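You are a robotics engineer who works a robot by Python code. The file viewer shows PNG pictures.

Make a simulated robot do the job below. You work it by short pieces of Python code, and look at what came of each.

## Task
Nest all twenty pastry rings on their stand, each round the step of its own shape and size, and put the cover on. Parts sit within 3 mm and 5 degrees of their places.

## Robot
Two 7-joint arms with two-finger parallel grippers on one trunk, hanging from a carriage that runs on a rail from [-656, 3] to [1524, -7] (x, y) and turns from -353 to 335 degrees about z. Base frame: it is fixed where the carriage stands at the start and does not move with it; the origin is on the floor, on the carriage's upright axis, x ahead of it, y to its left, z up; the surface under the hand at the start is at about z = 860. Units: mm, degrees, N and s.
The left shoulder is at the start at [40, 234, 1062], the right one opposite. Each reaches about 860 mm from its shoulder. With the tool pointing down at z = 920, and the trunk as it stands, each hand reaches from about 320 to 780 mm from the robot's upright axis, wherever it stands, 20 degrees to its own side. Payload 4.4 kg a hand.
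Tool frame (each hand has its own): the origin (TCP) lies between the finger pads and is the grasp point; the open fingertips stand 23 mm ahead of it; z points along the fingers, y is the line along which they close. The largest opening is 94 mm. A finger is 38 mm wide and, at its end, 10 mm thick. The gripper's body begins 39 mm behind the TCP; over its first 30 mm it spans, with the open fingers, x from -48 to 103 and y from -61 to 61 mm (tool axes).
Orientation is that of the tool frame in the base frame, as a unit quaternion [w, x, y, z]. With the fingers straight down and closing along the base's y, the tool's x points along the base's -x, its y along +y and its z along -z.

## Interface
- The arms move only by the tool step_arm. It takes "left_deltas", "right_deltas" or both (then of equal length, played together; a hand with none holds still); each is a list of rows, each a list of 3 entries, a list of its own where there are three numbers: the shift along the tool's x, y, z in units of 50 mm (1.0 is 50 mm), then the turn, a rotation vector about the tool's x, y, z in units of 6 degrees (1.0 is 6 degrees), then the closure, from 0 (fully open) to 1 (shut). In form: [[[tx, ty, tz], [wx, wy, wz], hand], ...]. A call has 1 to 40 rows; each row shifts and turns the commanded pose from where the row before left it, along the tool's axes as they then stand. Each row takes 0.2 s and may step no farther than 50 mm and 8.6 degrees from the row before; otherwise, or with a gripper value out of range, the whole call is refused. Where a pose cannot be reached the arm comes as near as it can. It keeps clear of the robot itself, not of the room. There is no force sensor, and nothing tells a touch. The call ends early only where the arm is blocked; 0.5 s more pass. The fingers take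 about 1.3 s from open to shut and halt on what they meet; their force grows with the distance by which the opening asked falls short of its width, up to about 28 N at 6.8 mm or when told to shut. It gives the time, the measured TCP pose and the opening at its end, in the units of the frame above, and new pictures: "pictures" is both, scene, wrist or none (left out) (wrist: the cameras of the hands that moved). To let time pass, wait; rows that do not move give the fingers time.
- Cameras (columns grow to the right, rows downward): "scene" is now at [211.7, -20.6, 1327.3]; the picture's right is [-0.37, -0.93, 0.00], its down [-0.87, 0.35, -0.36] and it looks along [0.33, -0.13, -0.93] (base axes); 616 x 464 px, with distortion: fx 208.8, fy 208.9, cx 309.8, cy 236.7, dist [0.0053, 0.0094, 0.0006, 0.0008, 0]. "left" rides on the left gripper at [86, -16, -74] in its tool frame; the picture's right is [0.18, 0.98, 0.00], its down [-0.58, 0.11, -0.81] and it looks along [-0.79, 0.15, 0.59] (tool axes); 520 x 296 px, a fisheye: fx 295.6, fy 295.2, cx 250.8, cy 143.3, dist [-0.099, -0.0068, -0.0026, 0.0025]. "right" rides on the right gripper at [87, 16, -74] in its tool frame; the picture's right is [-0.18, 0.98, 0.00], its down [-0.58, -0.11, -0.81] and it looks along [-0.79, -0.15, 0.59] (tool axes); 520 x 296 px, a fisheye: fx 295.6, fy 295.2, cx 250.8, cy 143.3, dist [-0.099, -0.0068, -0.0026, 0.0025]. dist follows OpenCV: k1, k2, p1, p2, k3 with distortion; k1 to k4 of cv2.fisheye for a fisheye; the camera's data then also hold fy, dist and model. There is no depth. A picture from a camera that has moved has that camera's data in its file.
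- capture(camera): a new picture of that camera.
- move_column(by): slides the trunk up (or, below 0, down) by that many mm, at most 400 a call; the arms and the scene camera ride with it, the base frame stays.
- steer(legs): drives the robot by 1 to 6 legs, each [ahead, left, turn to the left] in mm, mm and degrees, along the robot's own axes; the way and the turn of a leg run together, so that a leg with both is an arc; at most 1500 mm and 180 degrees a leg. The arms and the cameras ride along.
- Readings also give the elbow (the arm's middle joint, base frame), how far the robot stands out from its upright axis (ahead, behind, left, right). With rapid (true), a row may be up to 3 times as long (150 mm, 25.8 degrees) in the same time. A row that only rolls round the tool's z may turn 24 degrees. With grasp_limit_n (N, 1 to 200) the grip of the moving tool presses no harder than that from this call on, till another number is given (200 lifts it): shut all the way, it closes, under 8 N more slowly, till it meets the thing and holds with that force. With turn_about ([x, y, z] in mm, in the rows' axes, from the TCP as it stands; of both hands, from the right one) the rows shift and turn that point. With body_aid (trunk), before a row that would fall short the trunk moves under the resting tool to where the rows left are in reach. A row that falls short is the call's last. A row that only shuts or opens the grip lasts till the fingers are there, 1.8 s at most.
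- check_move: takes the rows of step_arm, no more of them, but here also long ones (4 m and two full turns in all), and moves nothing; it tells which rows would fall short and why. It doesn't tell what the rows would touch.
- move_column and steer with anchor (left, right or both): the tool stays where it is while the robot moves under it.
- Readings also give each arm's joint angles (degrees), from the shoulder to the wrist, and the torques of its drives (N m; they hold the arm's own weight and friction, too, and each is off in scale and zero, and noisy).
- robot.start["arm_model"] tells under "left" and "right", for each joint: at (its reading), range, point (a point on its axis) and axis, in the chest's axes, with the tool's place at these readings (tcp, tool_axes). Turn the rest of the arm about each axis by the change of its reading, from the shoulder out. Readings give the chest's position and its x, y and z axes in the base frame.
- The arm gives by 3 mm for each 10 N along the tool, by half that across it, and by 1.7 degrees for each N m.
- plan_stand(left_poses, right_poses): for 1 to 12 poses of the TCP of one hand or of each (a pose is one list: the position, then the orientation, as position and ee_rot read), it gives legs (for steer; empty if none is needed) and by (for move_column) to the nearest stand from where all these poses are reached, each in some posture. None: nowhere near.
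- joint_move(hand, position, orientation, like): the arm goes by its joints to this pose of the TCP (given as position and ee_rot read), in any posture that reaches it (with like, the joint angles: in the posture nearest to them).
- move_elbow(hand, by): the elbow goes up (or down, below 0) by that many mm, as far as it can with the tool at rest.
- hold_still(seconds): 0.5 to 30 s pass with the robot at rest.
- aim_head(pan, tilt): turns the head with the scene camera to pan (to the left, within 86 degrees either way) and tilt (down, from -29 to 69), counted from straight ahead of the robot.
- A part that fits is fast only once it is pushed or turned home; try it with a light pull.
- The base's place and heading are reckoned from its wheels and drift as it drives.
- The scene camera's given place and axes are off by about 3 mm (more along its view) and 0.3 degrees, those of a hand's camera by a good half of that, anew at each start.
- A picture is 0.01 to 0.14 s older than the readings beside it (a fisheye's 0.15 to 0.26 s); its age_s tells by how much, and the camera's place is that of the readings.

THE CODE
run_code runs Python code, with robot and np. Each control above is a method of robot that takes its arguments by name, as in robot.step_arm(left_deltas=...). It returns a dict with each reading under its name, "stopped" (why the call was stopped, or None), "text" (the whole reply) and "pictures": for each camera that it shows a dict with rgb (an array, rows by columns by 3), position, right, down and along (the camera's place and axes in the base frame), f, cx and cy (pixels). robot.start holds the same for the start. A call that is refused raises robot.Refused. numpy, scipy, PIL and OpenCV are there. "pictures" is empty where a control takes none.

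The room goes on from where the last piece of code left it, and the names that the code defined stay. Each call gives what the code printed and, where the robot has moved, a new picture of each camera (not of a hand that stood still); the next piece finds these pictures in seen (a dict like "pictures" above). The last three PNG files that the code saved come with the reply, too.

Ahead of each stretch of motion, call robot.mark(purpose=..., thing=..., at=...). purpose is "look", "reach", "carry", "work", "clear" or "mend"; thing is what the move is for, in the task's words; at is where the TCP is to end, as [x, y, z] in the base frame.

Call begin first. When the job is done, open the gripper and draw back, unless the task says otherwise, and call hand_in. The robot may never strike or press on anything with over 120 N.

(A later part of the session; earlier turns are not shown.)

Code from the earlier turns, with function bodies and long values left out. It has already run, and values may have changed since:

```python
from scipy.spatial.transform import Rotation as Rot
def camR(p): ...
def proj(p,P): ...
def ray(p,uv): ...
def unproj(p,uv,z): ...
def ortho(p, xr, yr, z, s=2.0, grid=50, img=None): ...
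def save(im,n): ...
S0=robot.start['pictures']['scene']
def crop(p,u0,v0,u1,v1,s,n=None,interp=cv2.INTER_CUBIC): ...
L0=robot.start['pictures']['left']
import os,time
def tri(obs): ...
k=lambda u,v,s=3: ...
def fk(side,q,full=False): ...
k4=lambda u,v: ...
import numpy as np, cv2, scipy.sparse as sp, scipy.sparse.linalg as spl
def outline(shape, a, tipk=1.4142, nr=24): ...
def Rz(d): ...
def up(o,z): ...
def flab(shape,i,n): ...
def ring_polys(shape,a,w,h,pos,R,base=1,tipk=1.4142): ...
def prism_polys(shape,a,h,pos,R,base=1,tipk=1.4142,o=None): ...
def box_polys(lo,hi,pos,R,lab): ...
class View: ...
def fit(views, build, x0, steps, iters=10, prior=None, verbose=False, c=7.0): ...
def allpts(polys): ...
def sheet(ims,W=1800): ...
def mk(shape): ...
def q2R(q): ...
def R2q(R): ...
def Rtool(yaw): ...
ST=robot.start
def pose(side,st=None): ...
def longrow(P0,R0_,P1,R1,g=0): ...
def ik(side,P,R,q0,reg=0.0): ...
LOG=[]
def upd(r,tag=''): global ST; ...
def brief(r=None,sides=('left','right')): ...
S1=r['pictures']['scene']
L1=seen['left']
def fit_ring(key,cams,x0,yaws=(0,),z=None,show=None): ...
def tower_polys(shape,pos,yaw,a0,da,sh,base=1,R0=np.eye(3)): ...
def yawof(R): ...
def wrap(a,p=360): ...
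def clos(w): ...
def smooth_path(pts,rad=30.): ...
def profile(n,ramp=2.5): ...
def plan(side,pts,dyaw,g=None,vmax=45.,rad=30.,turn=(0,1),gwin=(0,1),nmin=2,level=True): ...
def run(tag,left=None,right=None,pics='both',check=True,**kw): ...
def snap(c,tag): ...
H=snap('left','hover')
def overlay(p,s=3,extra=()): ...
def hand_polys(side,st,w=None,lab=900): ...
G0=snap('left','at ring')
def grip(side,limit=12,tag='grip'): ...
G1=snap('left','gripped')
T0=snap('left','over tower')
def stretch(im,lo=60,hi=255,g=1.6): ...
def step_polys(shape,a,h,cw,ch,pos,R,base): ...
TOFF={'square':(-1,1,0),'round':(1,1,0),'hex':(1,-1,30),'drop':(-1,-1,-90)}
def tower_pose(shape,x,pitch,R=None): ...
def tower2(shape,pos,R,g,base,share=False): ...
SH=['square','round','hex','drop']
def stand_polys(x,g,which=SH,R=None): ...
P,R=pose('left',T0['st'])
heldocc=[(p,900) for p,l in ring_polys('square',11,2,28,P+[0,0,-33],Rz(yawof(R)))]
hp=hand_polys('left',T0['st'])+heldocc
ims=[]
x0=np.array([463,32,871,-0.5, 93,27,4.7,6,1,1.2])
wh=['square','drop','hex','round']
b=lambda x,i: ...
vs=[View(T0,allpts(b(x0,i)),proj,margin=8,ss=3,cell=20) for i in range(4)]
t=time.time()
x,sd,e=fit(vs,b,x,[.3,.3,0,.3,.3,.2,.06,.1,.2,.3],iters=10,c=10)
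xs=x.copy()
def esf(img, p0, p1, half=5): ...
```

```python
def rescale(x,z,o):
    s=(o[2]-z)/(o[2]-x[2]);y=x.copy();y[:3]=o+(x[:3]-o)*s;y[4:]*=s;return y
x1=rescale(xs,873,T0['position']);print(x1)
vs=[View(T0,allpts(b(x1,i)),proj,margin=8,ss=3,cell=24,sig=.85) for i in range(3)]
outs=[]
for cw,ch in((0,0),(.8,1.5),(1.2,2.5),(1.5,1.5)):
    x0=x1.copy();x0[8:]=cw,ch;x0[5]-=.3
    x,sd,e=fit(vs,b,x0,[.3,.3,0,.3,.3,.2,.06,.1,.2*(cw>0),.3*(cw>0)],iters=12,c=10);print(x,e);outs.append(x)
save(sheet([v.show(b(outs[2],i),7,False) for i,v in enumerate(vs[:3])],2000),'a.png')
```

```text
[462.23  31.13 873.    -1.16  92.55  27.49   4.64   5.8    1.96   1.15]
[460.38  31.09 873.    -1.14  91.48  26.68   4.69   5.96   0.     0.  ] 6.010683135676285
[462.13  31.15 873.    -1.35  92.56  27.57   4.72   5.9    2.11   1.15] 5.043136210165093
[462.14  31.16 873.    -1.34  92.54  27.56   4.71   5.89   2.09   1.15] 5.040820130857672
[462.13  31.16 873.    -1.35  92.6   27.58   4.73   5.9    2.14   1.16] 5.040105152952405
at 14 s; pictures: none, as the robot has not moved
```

View /workdir/runs/start0/a.png

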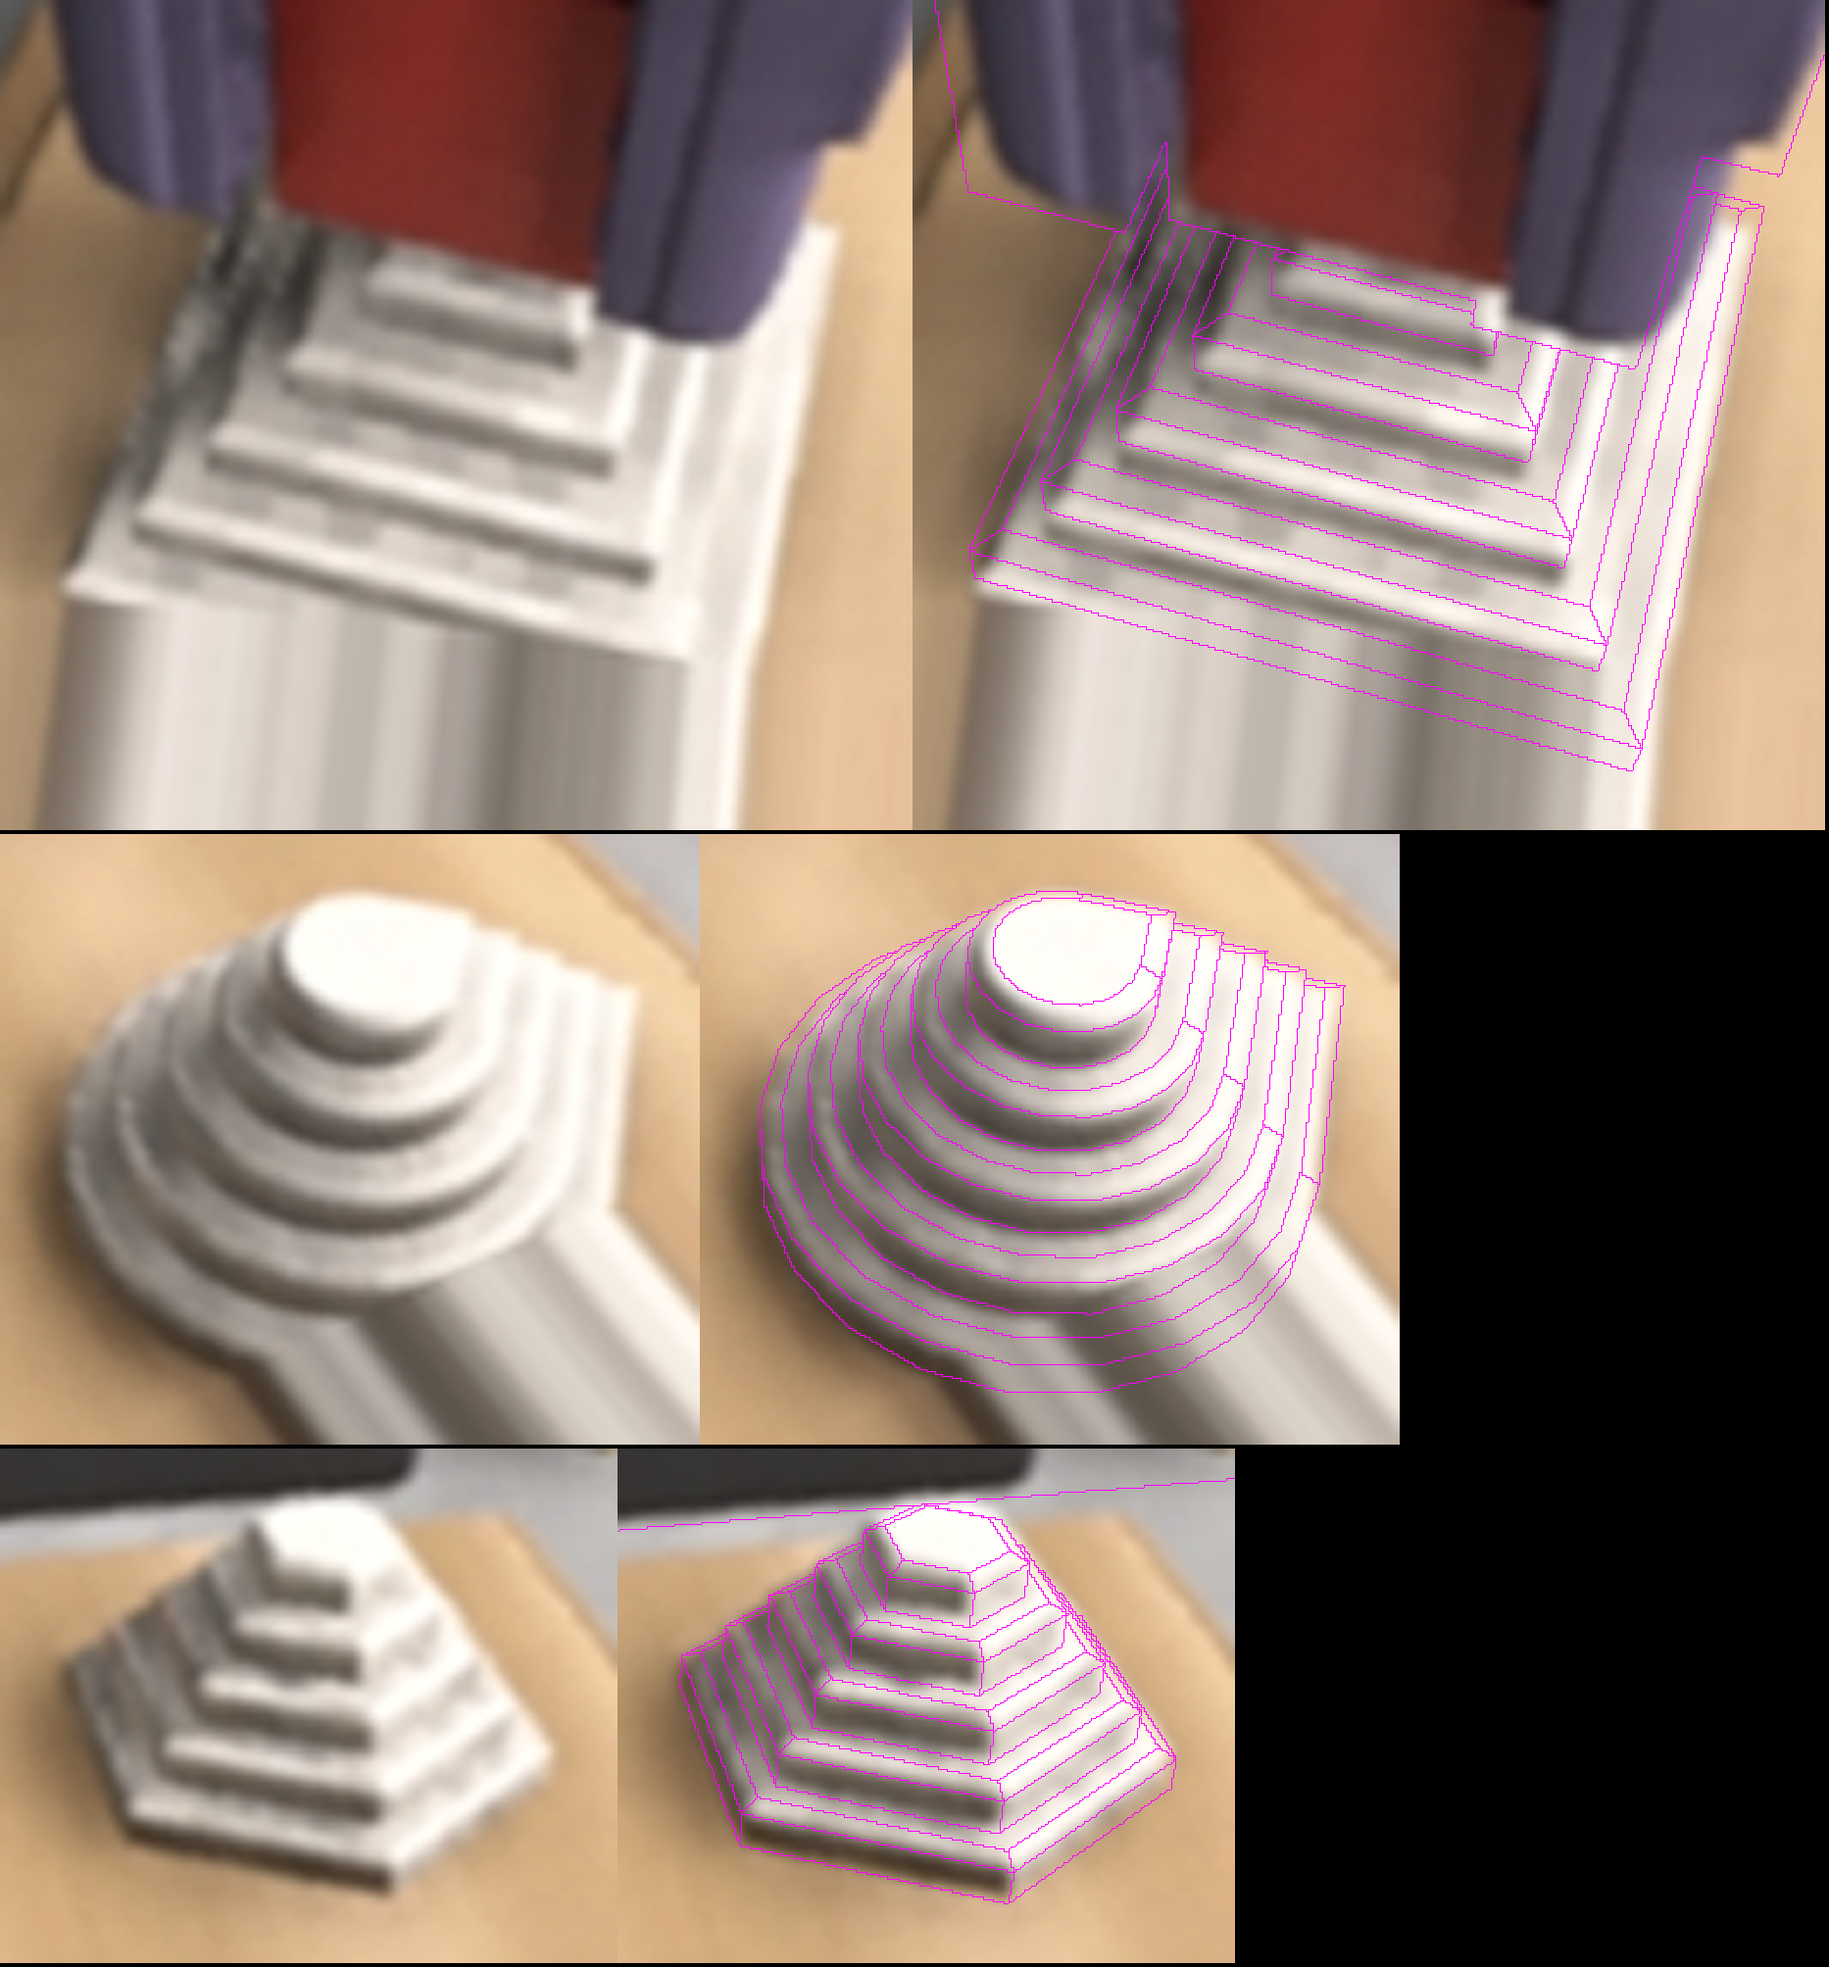

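```python
def b1(s): return lambda x,i: tower2(s,np.array(x[:3]),Rz(x[3]),np.r_[0,x[4:]],1)+hp
ims=[]
for s in wh[:3]:
    pos,R=tower_pose(s,outs[0][:4],outs[0][4]);ya=-1.14+TOFF[s][2]
    for cw,ch in((0,0),(1,1.5)):
        x0=np.r_[pos,ya,26.7,4.69,5.96,cw,ch];bb=b1(s)
        v=View(T0,allpts(bb(x0,0)),proj,margin=8,ss=4,cell=24,sig=.85)
        x,sd,e=fit([v],bb,x0,[.2,.2,0,.4,.15,.05,.08,0,0],iters=10,c=10)
        if cw: x,sd,e=fit([v],bb,x,[.2,.2,0,.4,.15,.05,.08,.15,.2],iters=12,c=10)
        print(s,x,round(e,2))
    ims.append(v.show(bb(x,0),7,False))
save(sheet(ims,2000),'b.png')
```

```text
square [416.57  77.83 873.     0.58  26.83   4.57   5.27   0.     0.  ] 6.25
square [416.04  77.68 873.     0.17  26.81   4.59   6.39   2.14   2.05] 4.71
drop [413.   -13.15 873.   -89.55  26.77   4.78   6.12   0.     0.  ] 4.58
drop [413.73 -13.24 873.   -90.21  26.86   4.64   6.1    0.88   1.32] 3.62
hex [506.21 -15.53 873.    30.16  27.17   4.83   5.94   0.     0.  ] 5.86
hex [507.64 -16.05 873.    29.38  27.18   4.68   6.08   1.08   1.59] 3.99
at 14 s; pictures: b.png
```

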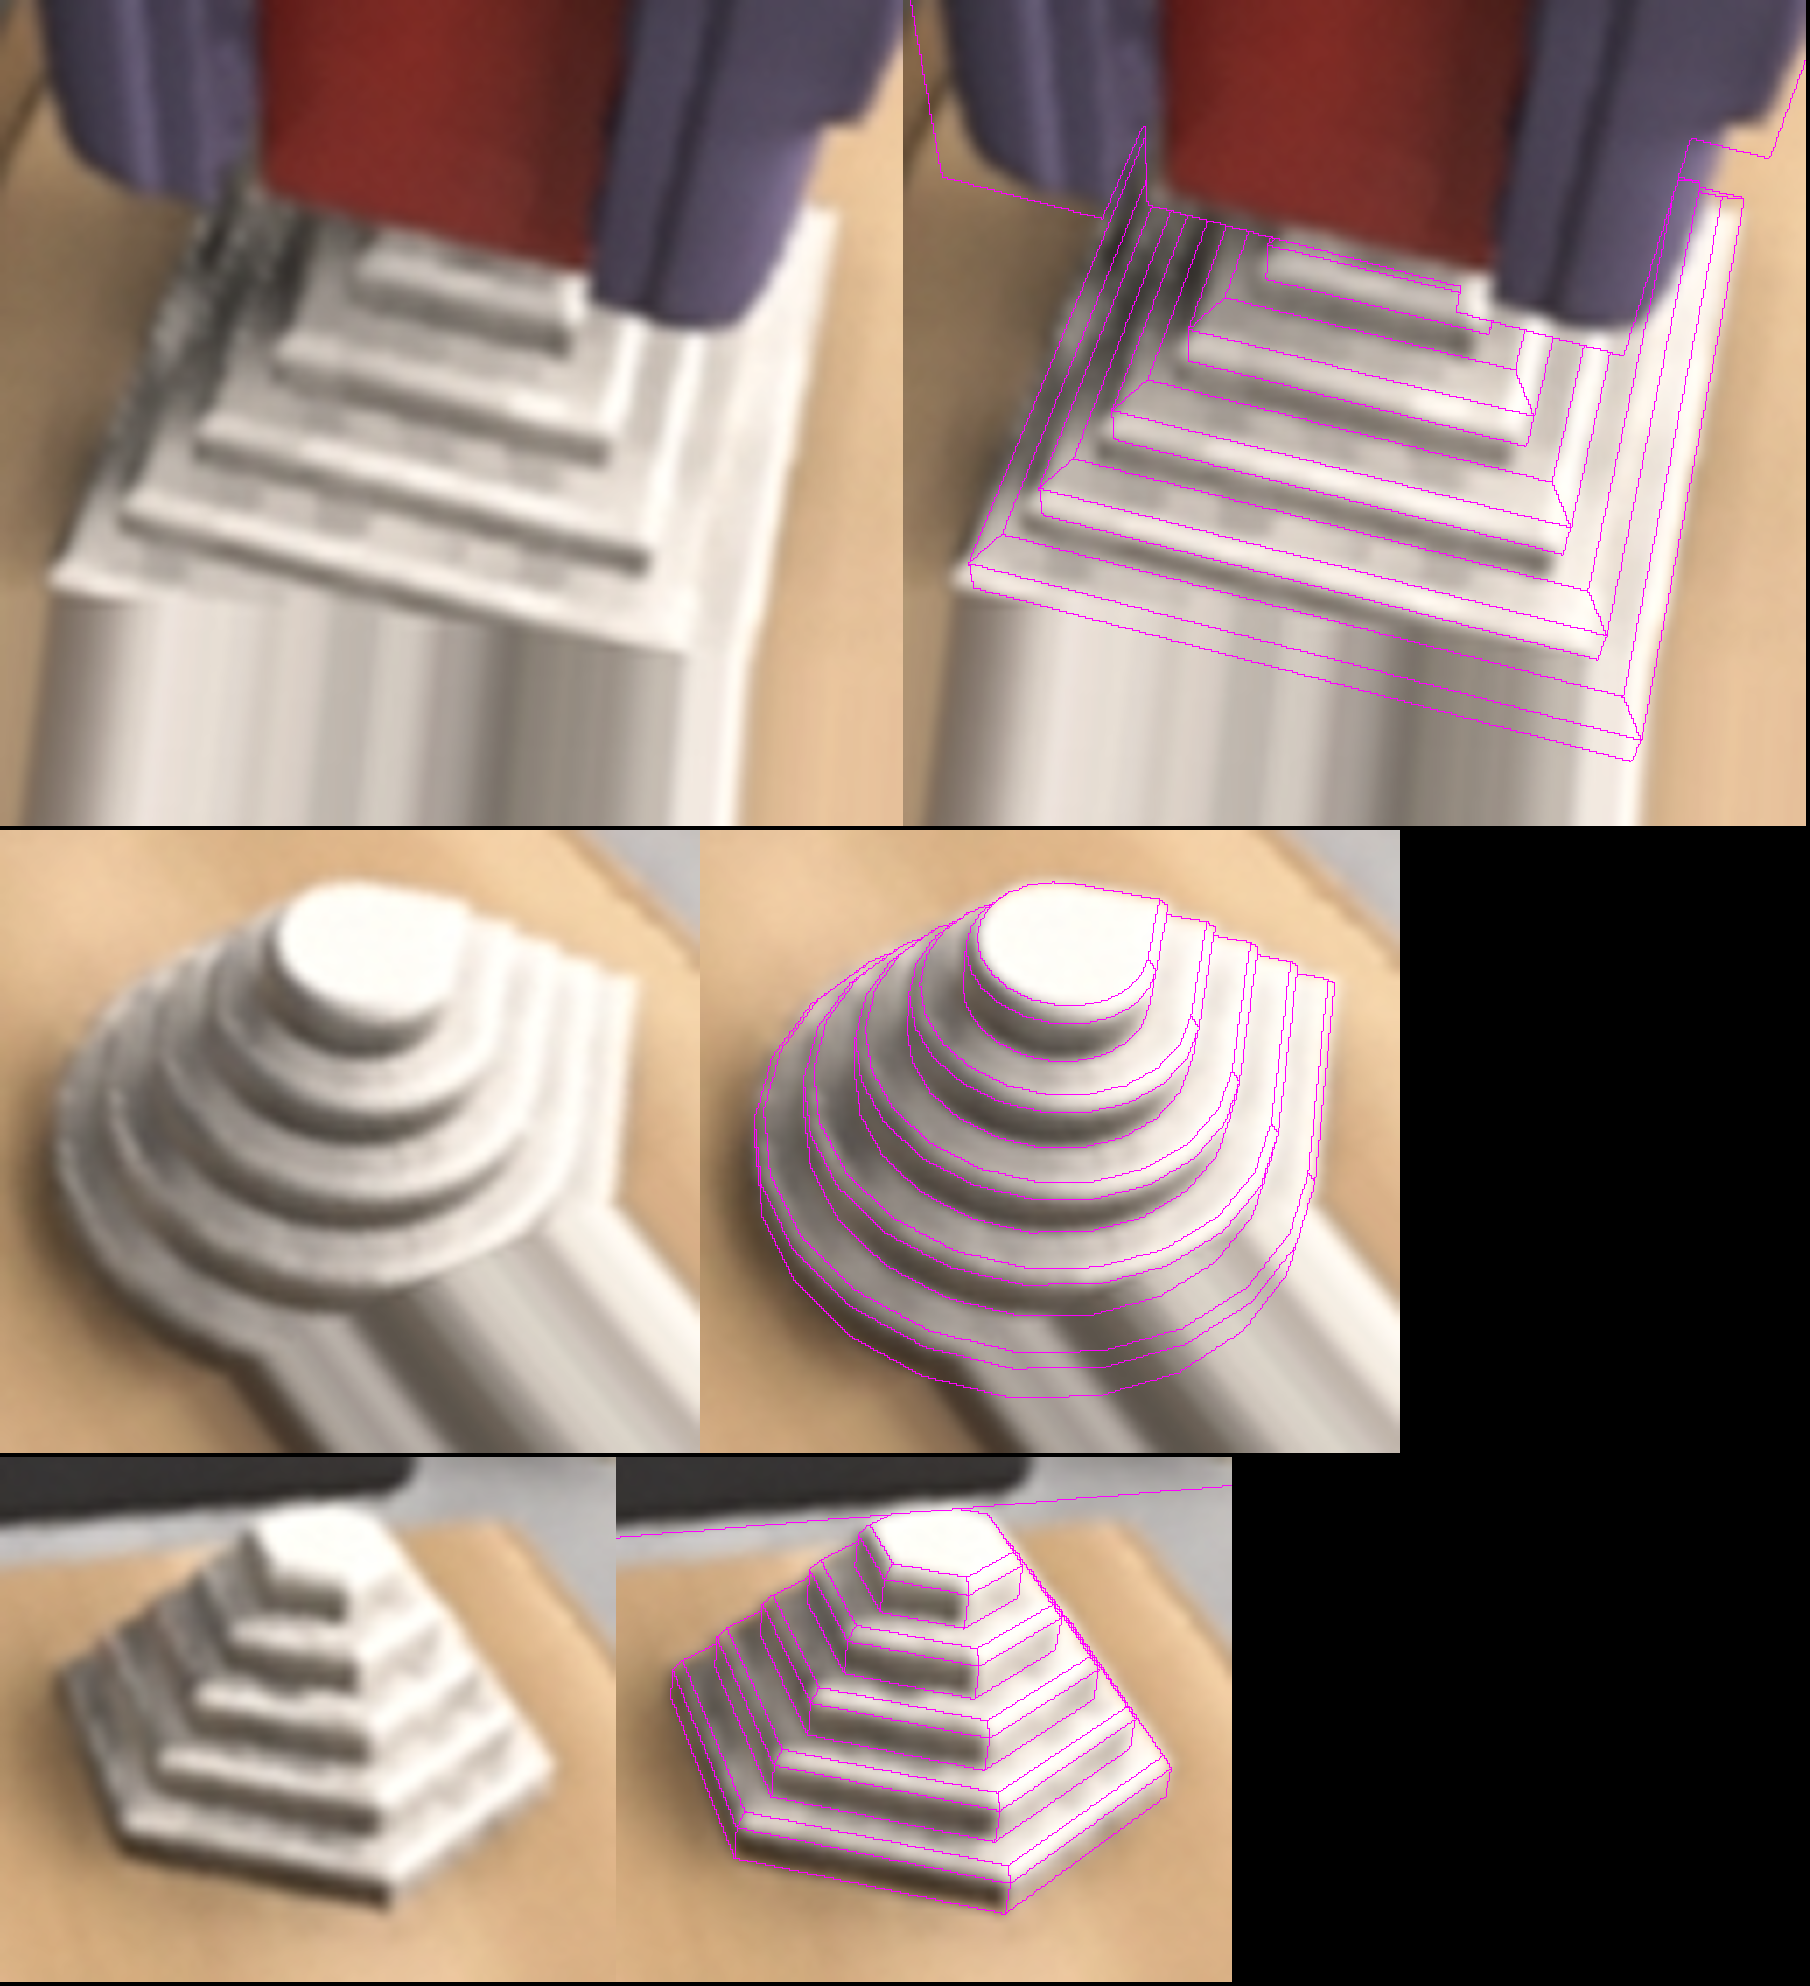

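```python
ims=[]
bb=b1('square')
for xx in(413,414):
    x0=np.r_[xx,78.3,873,-.5,26.9,4.65,6.1,.95,1.45]
    v=View(T0,allpts(bb(x0,0)),proj,margin=8,ss=4,cell=24,sig=.85)
    x,sd,e=fit([v],bb,x0,[.2,.2,0,.4,0,0,0,0,0],iters=10,c=10);print(x,e)
x,sd,e=fit([v],bb,x,[.2,.2,0,.4,.15,.05,.08,.15,.2],iters=12,c=10);print(x,e)
ims.append(v.show(bb(x,0),7,False))
for s in SH:
    pos,R=tower_pose(s,[460,34,873,-1],92);x0=np.r_[pos,-1+TOFF[s][2],26.9,4.65,6.05,.95,1.45]
    b2=lambda x,i: tower2(s,np.array(x[:3]),Rz(x[3]),np.r_[0,x[4:]],1,True)
    out=[]
    for cams in([S0],[S1],[S0,S1]):
        vs=[View(c,allpts(b2(x0,0)),proj,margin=8,ss=5,cell=24) for c in cams]
        x,sd,e=fit(vs,b2,x0,[.5,.5,.6*(len(cams)>1),0 if s=='round' else 2,0,0,0,0,0],iters=12,c=15);out.append(x[:4])
    print(s,*out);ims+=[v.show(b2(x,0),6,False) for v in vs[:1]]
save(sheet(ims,2000),'b.png')
```

```text
[413.97  78.04 873.    -0.36  26.9    4.65   6.1    0.95   1.45] 4.0840210701131365
[413.97  78.05 873.    -0.36  26.9    4.65   6.1    0.95   1.45] 4.083730965300528
[414.19  78.19 873.    -0.25  27.24   4.68   6.1    1.51   1.55] 3.7970509725962627
square [411.58  81.96 873.    -0.21] [413.22  81.4  873.    -2.14] [412.54  81.64 873.11  -1.5 ]
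round [503.6   81.02 873.    -1.  ] [507.33  81.91 873.    -1.  ] [500.25  80.27 878.8   -1.  ]
hex [504.93 -11.84 873.    28.55] [505.74 -11.44 873.    28.93] [503.59 -11.7  875.09  28.82]
drop [410.71  -8.56 873.   -87.02] [412.94  -8.86 873.   -88.7 ] [413.82  -9.57 871.86 -89.18]
at 14 s; pictures: b.png
```

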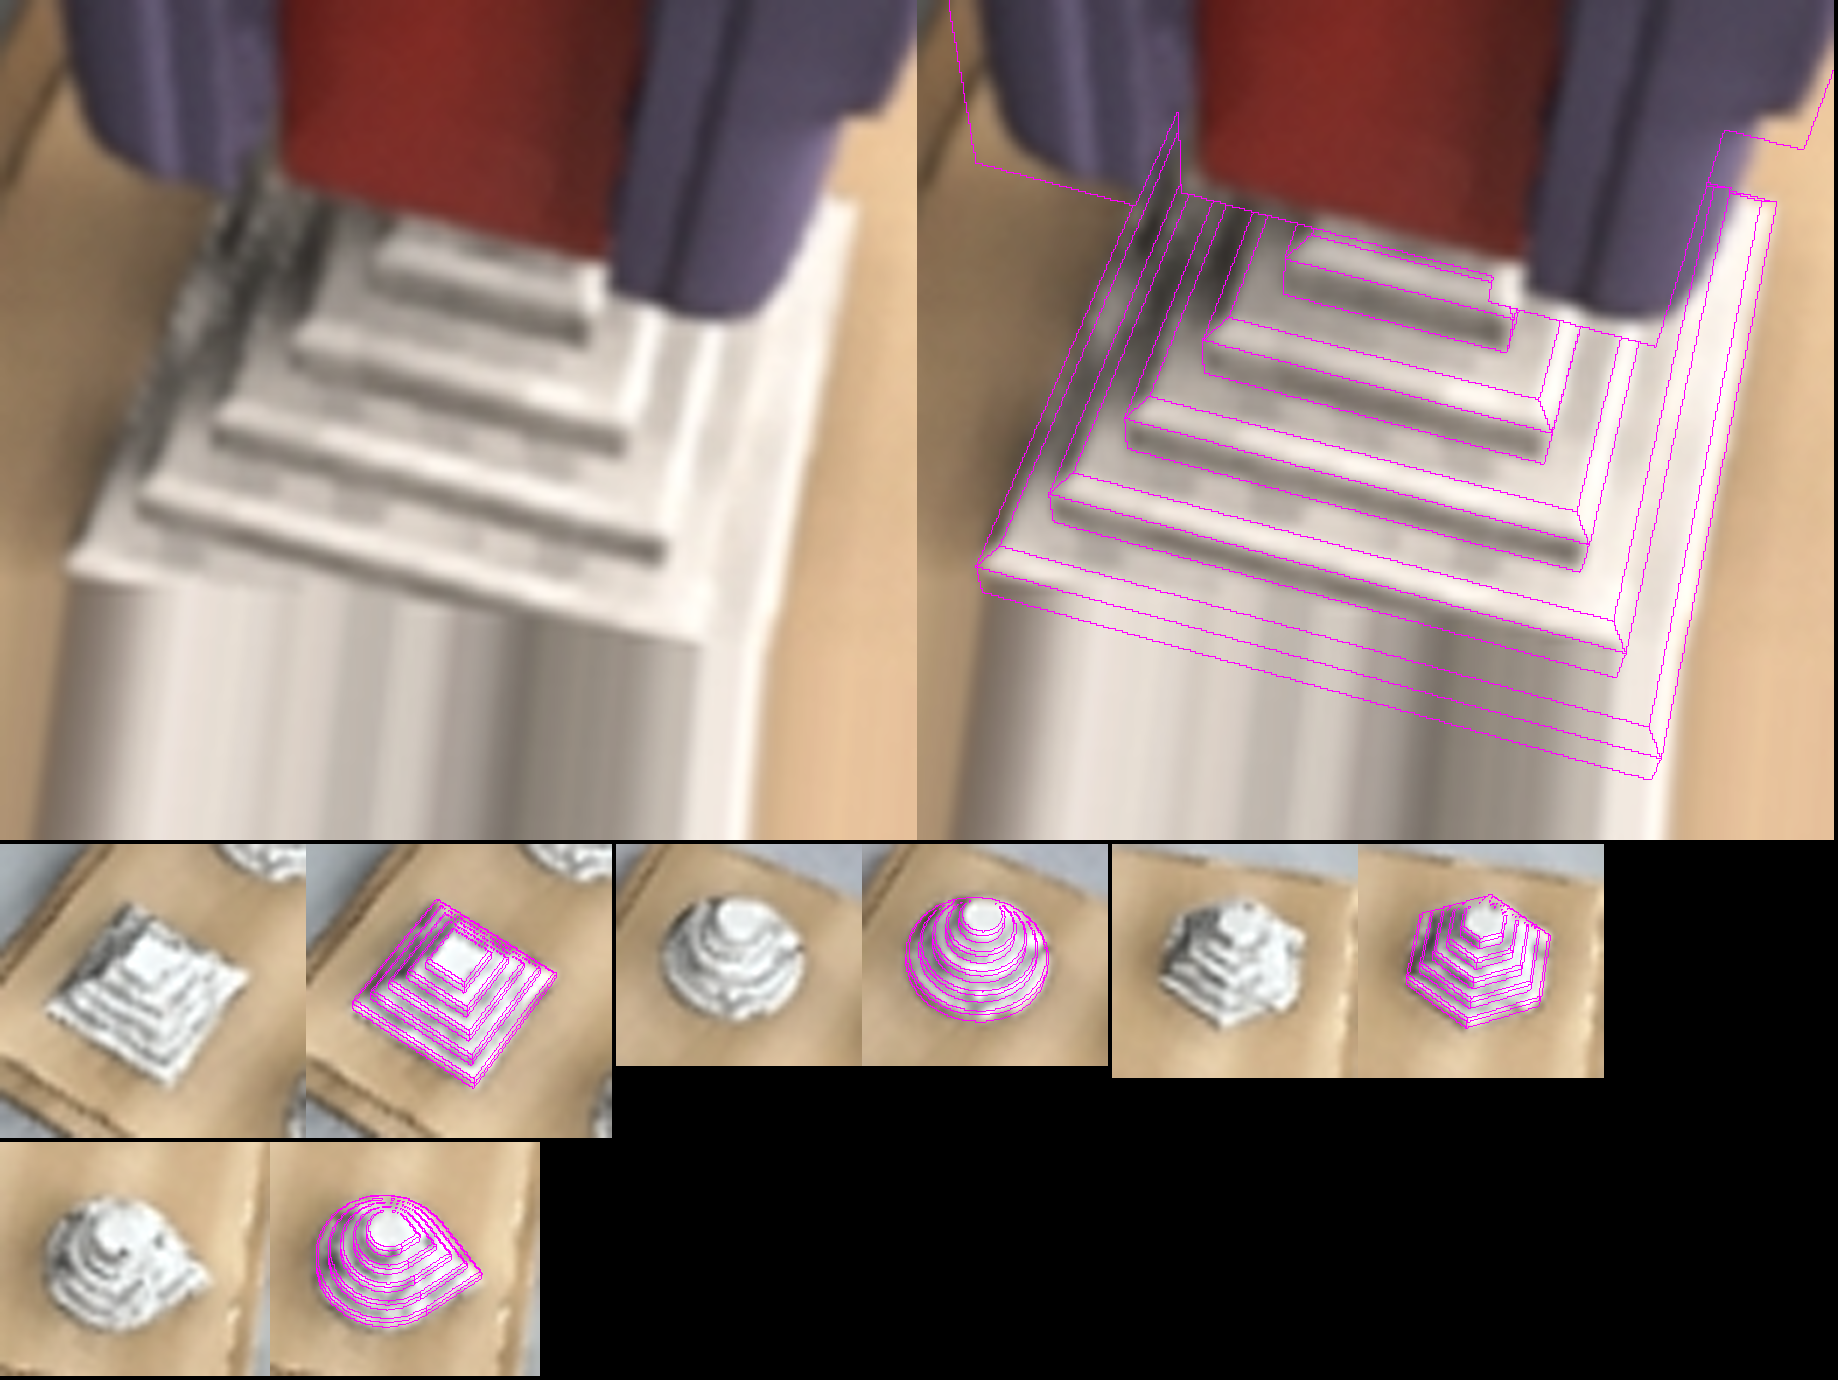

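```python
def Rxyz(rx,ry,rz): return Rot.from_rotvec(np.radians([rx,ry,0])).as_matrix()@Rz(rz)
ims=[]
for nm,p in(('G0',G0),('G1',G1),('T0',T0)):
    P,R=pose('left',p['st']);hq=hand_polys('left',p['st'],w=p['st']['left_gripper_width']+1.5)
    bb=lambda x,i:ring_polys('square',x[4],1.8,x[5],np.array(x[:3]),Rxyz(x[6],x[7],x[3]))+hq
    x0=np.r_[P+[0,0,-32.5],yawof(R),10.75,27.1,0,0]
    v=View(p,allpts(bb(x0,0)),proj,margin=8,ss=4,cell=16,sig=.95)
    x,sd,e=fit([v],bb,x0,[.15,.15,.2,.6,0,0,0,0],iters=12);print(nm,x[:4],sd[:4],'tool',R.T@(x[:3]-P),x[3]-yawof(R),e)
    x,sd,e=fit([v],bb,x,[.15,.15,.2,.6,0,0,.5,.5],iters=12);print(nm,x,'tool',R.T@(x[:3]-P),e)
    ims.append(v.show(bb(x,0),5,False))
save(sheet(ims,2000),'b.png')
```

```text
G0 [296.78  76.29 856.02   5.44] [0.04 0.01 0.04 0.05] tool [ 0.08 -0.34 32.68] 0.39526362597697684 2.3377328780753204
G0 [296.79  76.25 856.04   5.36  10.75  27.1   -0.1   -0.11] tool [ 0.07 -0.38 32.66] 2.3358248703507423
G1 [294.32  75.95 858.88   5.55] [0.06 0.04 0.05 0.13] tool [ 2.38 -0.41 30.52] 0.5016758344218184 2.4319771346664965
G1 [293.86  74.86 860.13   3.2   10.75  27.1   -2.02  -3.31] tool [ 2.93 -1.45 29.26] 2.192692520864428
T0 [411.97  80.46 914.92  -0.63] [0.07 0.04 0.07 0.13] tool [-1.61 -0.52 33.57] 0.17258629306072193 2.71826587518724
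T0 [412.    79.93 914.9   -4.18  10.75  27.1   -3.99   0.17] tool [-1.65 -1.04 33.59] 2.767967378154199
at 14 s; pictures: b.png
```

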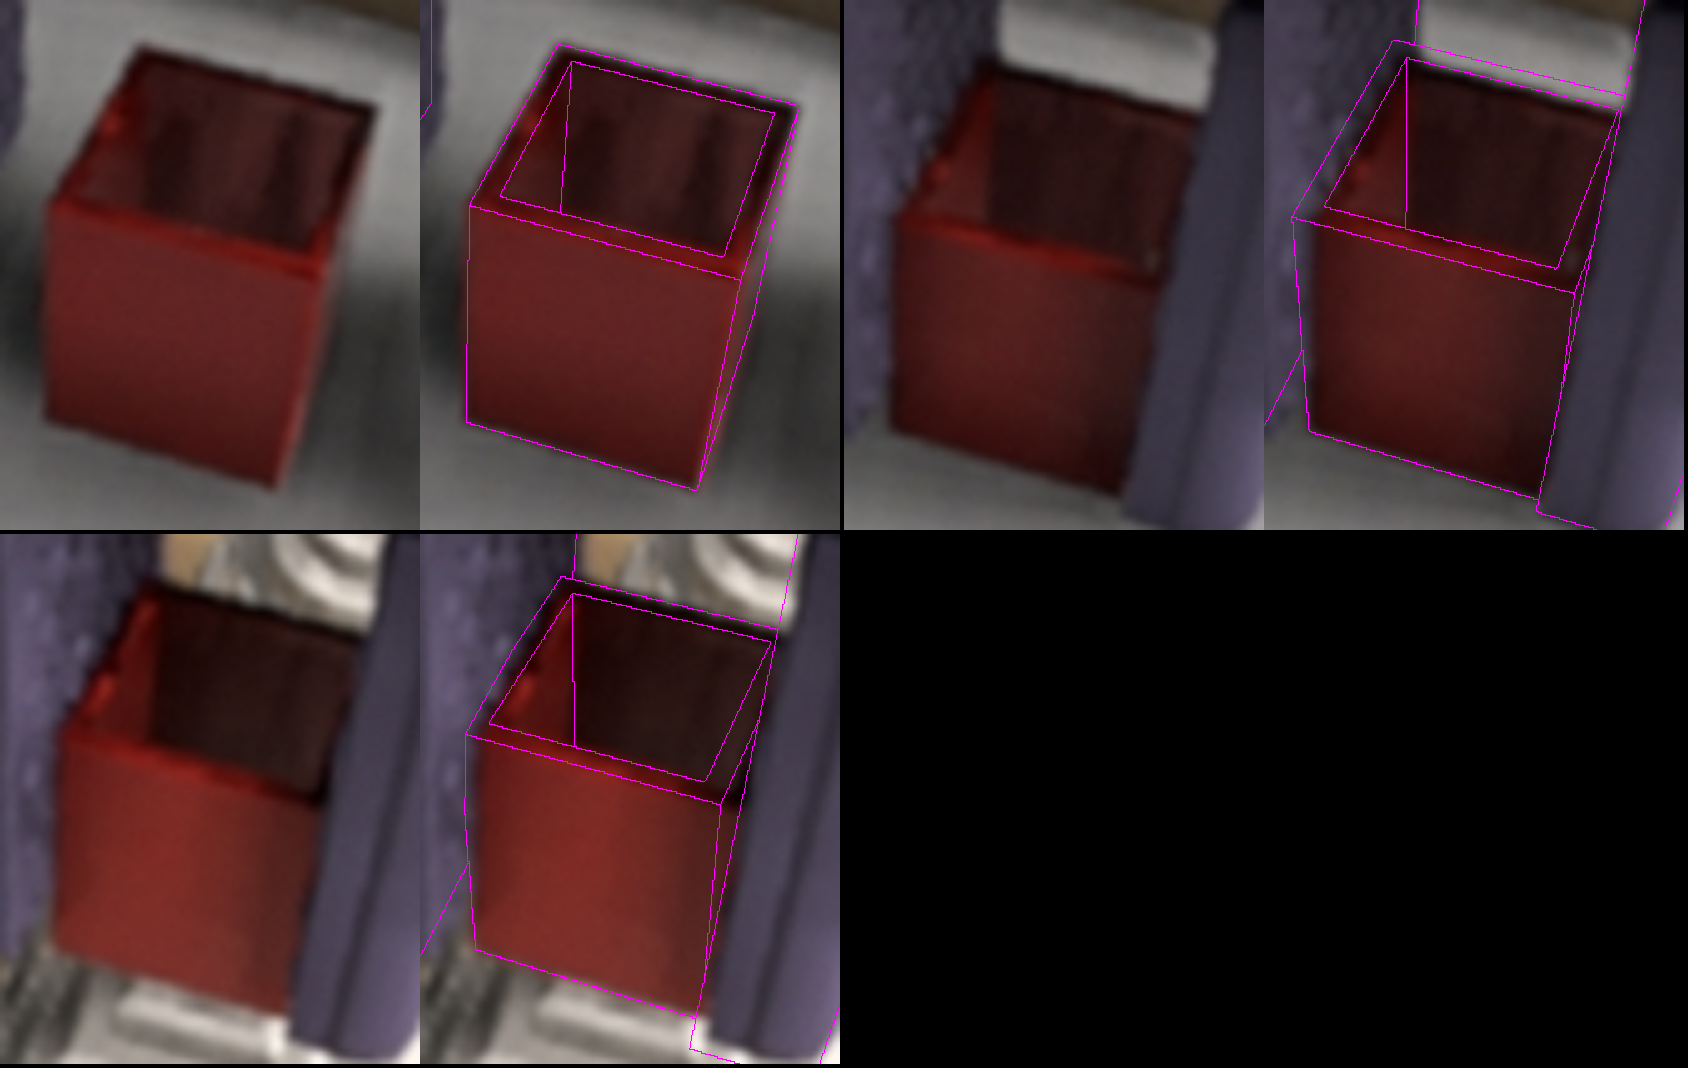

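```python
P,R=pose('left')
rows=plan('left',[P+[3.2,-2.6,-5],P+[3.2,-2.6,-16.2]],0,rad=3,vmax=6);print(len(rows))
run('lower red square',left=rows);brief(sides=['left'])
T1=snap('left','seated');crop(T1,150,0,350,150,8,'a.png');
```

```text
5
t 15.0 base [-185.8, 3.9, -0.1] chest [-185.0, 1.9, 1209.6] out [654.0, 94.0, 400.0, 488.0]
left [415.5, 76.7, 938.7] yaw -1.3 tilt [0.   0.11] w 21.6 elbow [212.7, 329.0, 1145.8] q [80.2, 19.2, -92.0, 75.5, 82.3, -82.8, 55.7]
at 15 s; pictures: scene, left, a.png
```

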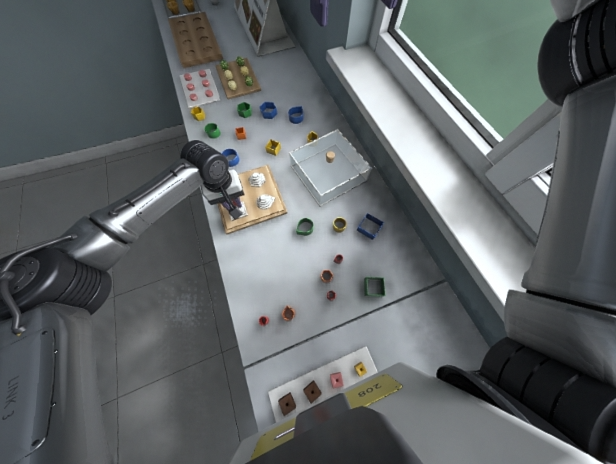

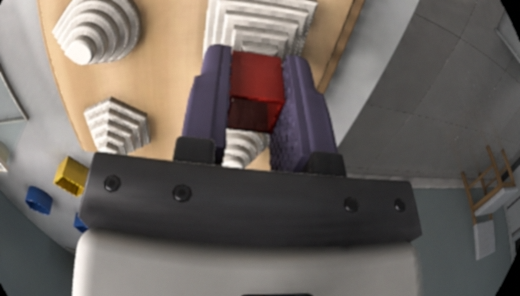

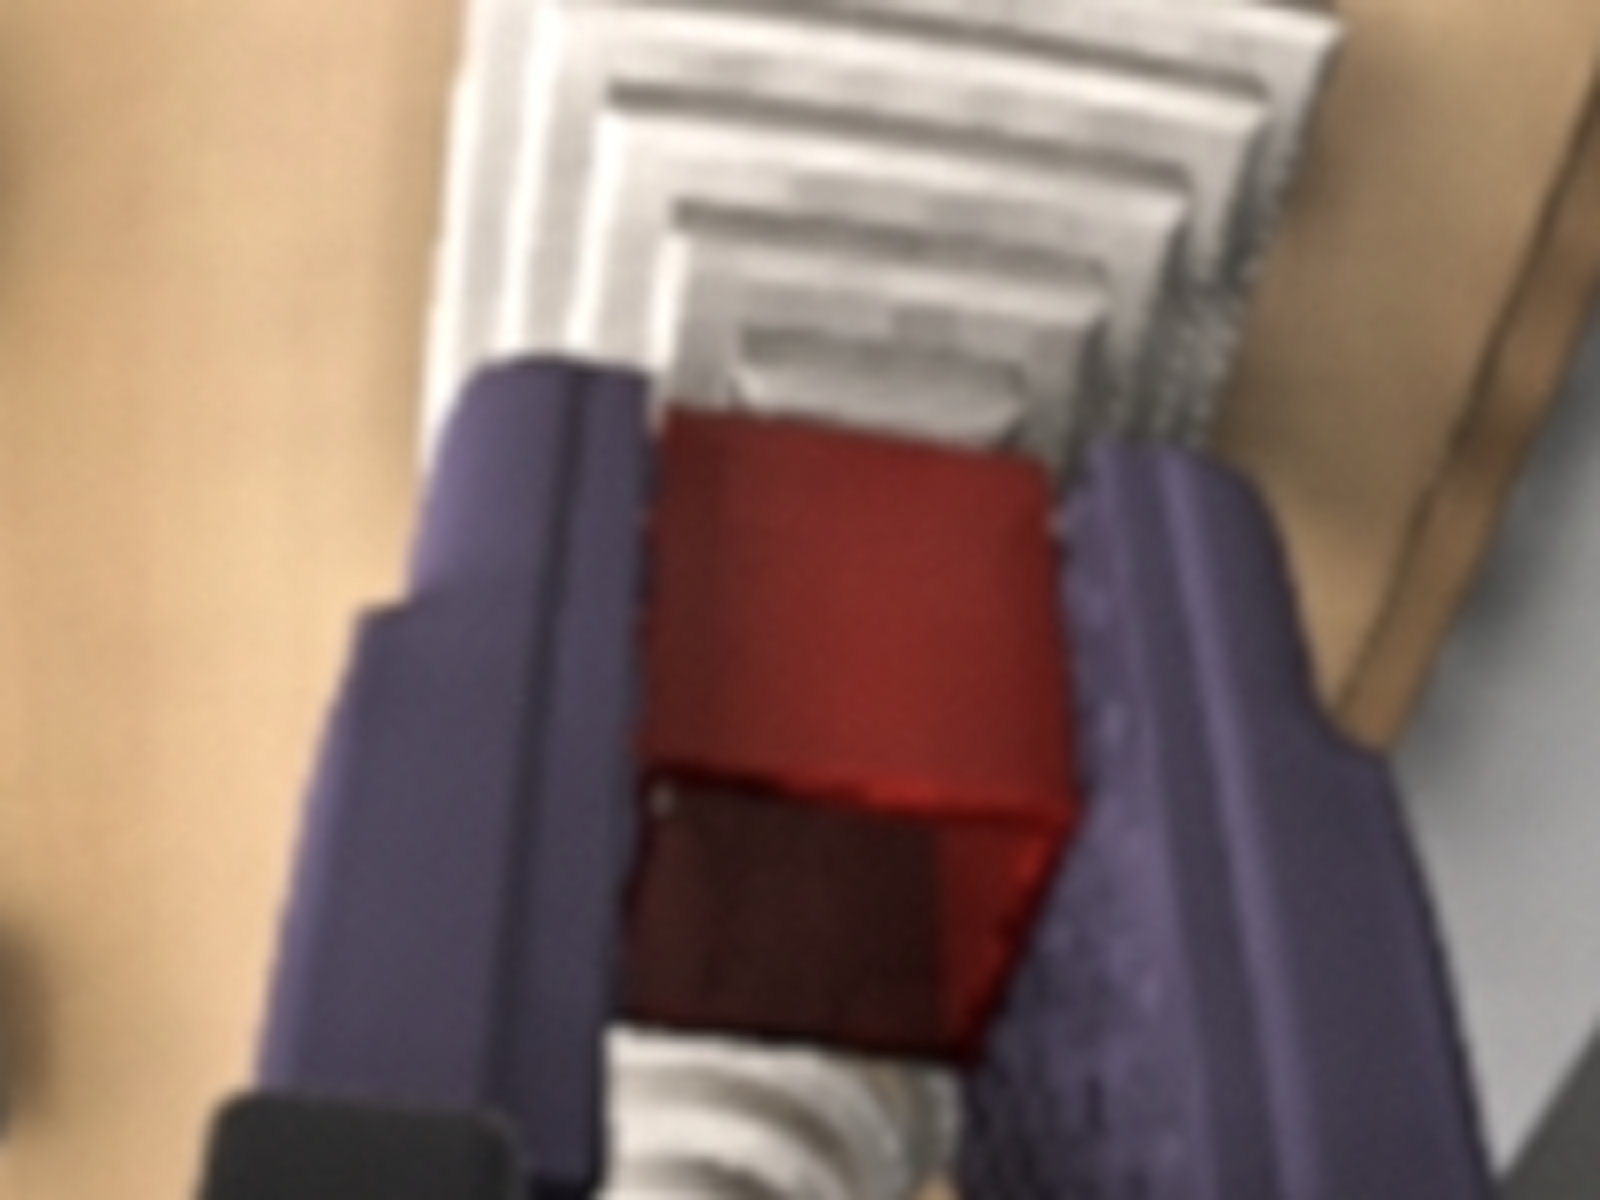

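```python
c=robot.capture(camera='left');print({k:v for k,v in c.items() if k not in('pictures',)})
for nm,p in(('L0',dict(L0,st=robot.start)),('H',H),('G0',G0),('G1',G1),('T0',T0),('T1',T1),('seen',dict(seen['left'],st=ST)),('now',dict(c['pictures']['left'],st=ST))):
    P,R=pose('left',p['st']);print(nm,R.T@(p['position']-P),(R.T@camR(p).T).T.ravel().round(4).tolist(), fk('left',p['st']['left_joint angles'])[0]+p['st']['chest position']-P)
for t_,s_ in LOG[-3:]:print(t_,s_['left_joint torques'])
```

```text
{'stopped': None, 'text': 'taken', 'taken': ''}
L0 [ 86.14 -17.83 -72.8 ] [0.1821, 0.9833, 0.0008, -0.5811, 0.1083, -0.8066, -0.7932, 0.1465, 0.5911] [-1.29  0.37 -0.65]
H [ 87.92 -17.75 -74.13] [0.1846, 0.9828, -0.0, -0.5832, 0.1096, -0.8049, -0.7912, 0.1486, 0.5933] [ 1.06 -0.86 -1.12]
G0 [ 86.41 -17.66 -73.93] [0.1845, 0.9828, 0.0002, -0.5821, 0.1095, -0.8058, -0.7919, 0.1485, 0.5923] [-0.51 -0.14  0.6 ]
G1 [ 86.87 -16.77 -73.31] [0.1825, 0.9832, 0.0016, -0.5817, 0.1093, -0.8061, -0.7927, 0.1461, 0.5918] [-0.82  0.75 -0.35]
T0 [ 85.56 -17.5  -73.66] [0.1861, 0.9826, -0.001, -0.58, 0.109, -0.8073, -0.7931, 0.1507, 0.5901] [-0.39 -0.2   0.33]
T1 [ 86.04 -17.05 -74.23] [0.1841, 0.9829, -0.0006, -0.5824, 0.1085, -0.8056, -0.7917, 0.1487, 0.5924] [-0.56  0.26  0.12]
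seen [ 86.04 -17.05 -74.23] [0.1841, 0.9829, -0.0006, -0.5824, 0.1085, -0.8056, -0.7917, 0.1487, 0.5924] [-0.56  0.26  0.12]
now [ 86.04 -17.05 -74.23] [0.1841, 0.9829, -0.0006, -0.5824, 0.1085, -0.8056, -0.7917, 0.1487, 0.5924] [-0.56  0.26  0.12]
grip [17.85, 0.09, 11.0, 1.97, -0.03, -0.09, 0.01]
carry red square [20.41, -0.58, 10.67, 1.23, -0.1, -0.04, -0.01]
lower red square [15.37, -2.35, 6.98, 1.39, 0.21, 0.57, -0.04]
at 15 s; pictures: none, as the robot has not moved
```

```python
for nm,p in(('G0',G0),('G1',G1),('T0',T0),('T1',T1)):print(nm,p['position'],p['along'].tolist(),p['st']['left_position'])
MOUNT={}
for side,ps in(('left',[dict(L0,st=robot.start),H,G0,G1,T0,T1]),):
    Rs=[];ts=[]
    for p in ps:
        P,R=pose(side,p['st']);Rs.append(R.T@camR(p).T);ts.append(R.T@(p['position']-P))
    MOUNT[side]=(np.mean(ts,0),Rot.from_matrix(Rs).mean().as_matrix())
def toolpose(p,side=None):
    side=side or p['cam'];t,Rm=MOUNT[side];R=Rot.from_matrix(camR(p).T@Rm.T).as_matrix();return p['position']-R@t,R
def hand_polys2(p,w=None,lab=900):
    P,R=toolpose(p);w=p['st'][p['cam']+'_gripper_width'] if w is None else w;out=[]
    for sg in(1,-1):
        for lo,hi in(((-19,w/2,-30),(19,w/2+10,24)),((-19,w/2,-40),(19,w/2+14,4))):
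            y=sorted([sg*lo[1],sg*hi[1]]);out+=box_polys((lo[0],y[0],lo[2]),(hi[0],y[1],hi[2]),P,R,lab)
    out+=box_polys((-25,-58,-69),(25,58,-36),P,R,lab)
    return out
GEO=dict(a0=26.9,da=4.62,sh=6.04,cw=1.3,ch=1.5,px=93.,py=93.,dd=2.4)
def tpose(s,pos,R,G):
    o=TOFF[s];return np.array(pos)+R@[o[0]*G['px']/2,o[1]*G['py']/2+(G['dd'] if s=='drop' else 0),0],R@Rz(o[2])
def tower3(s,pos,R,G,base=1):
    return tower2(s,*tpose(s,pos,R,G),[0,G['a0'],G['da'],G['sh'],G['cw'],G['ch']],base)
ims=[];KEYS=['a0','da','sh','cw','ch','px','dd']
for nm,p in(('T0',T0),('T1',T1)):
    P,R=toolpose(p);hq=hand_polys2(p)+[(q,900) for q,l in ring_polys('square',11,2,28,P+R@[0,0,33],Rz(yawof(R)))]
    def bb(x,i):
        G=dict(zip(KEYS,x[6:]));G['py']=G['px'];return tower3(wh[i],x[:3],Rxyz(x[4],x[5],x[3]),G)+hq
    x0=np.r_[459.5,31.3,874.2,-1,0,0,[GEO[k_] for k_ in KEYS]]
    if nm=='T1':x0=xT0.copy()
    vs=[View(p,allpts(bb(x0,i)),proj,margin=8,ss=3,cell=24,sig=.85) for i in range(4)]
    if nm=='T0':
        x,sd,e=fit(vs,bb,x0,[.2,.2,0,.15,.15,.15,0,0,0,0,0,.2,.2],iters=8,c=10);print(x,e)
        x,sd,e=fit(vs,bb,x,[.2,.2,0,.15,.15,.15,.15,.05,.06,.15,.2,.2,.2],iters=8,c=10);xT0=x.copy()
    else:
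        x,sd,e=fit(vs,bb,x0,[.2,.2,.2,.15,.15,.15]+[0]*7,iters=12,c=10);xT1=x.copy()
    print(nm,x,e,'tool',P,yawof(R),'square tower rel tool',tpose('square',x[:3],Rxyz(x[4],x[5],x[3]),dict(px=x[11],py=x[11],dd=0))[0]-P)
    ims+=[v.show(bb(x,i),5,False) for i,v in enumerate(vs[:1])]
save(sheet(ims,2000),'b.png')
```

```text
G0 [211.9  51.  962.2] [0.778, 0.22, -0.5884] [296.7, 76.5, 888.7]
G1 [211.4  52.  962.5] [0.7779, 0.2165, -0.5899] [296.6, 76.5, 889.4]
T0 [ 325.    64.7 1022.5] [0.7928, 0.1396, -0.5933] [410.5, 81.0, 948.5]
T1 [ 329.1   61.4 1012.9] [0.7948, 0.1324, -0.5921] [415.5, 76.7, 938.7]
[459.79  31.41 874.2   -0.19  -0.1    0.02  26.9    4.62   6.04   1.3    1.5   92.94   2.18] 3.895516113362798
T0 [459.81  31.45 874.2   -0.2   -0.12  -0.04  26.94   4.63   6.03   1.37   1.4   92.85   2.02] 3.884212137074207 tool [411.54  81.21 948.67] -0.683217124097088 square tower rel tool [  2.01  -3.18 -74.6 ]
T1 [458.19  31.19 875.24  -0.26  -0.19  -0.03  26.94   4.63   6.03   1.37   1.4   92.85   2.02] 3.8392602501054953 tool [415.89  77.13 939.2 ] -1.253883506919149 square tower rel tool [ -3.92   0.7  -64.13]
at 15 s; pictures: b.png
```

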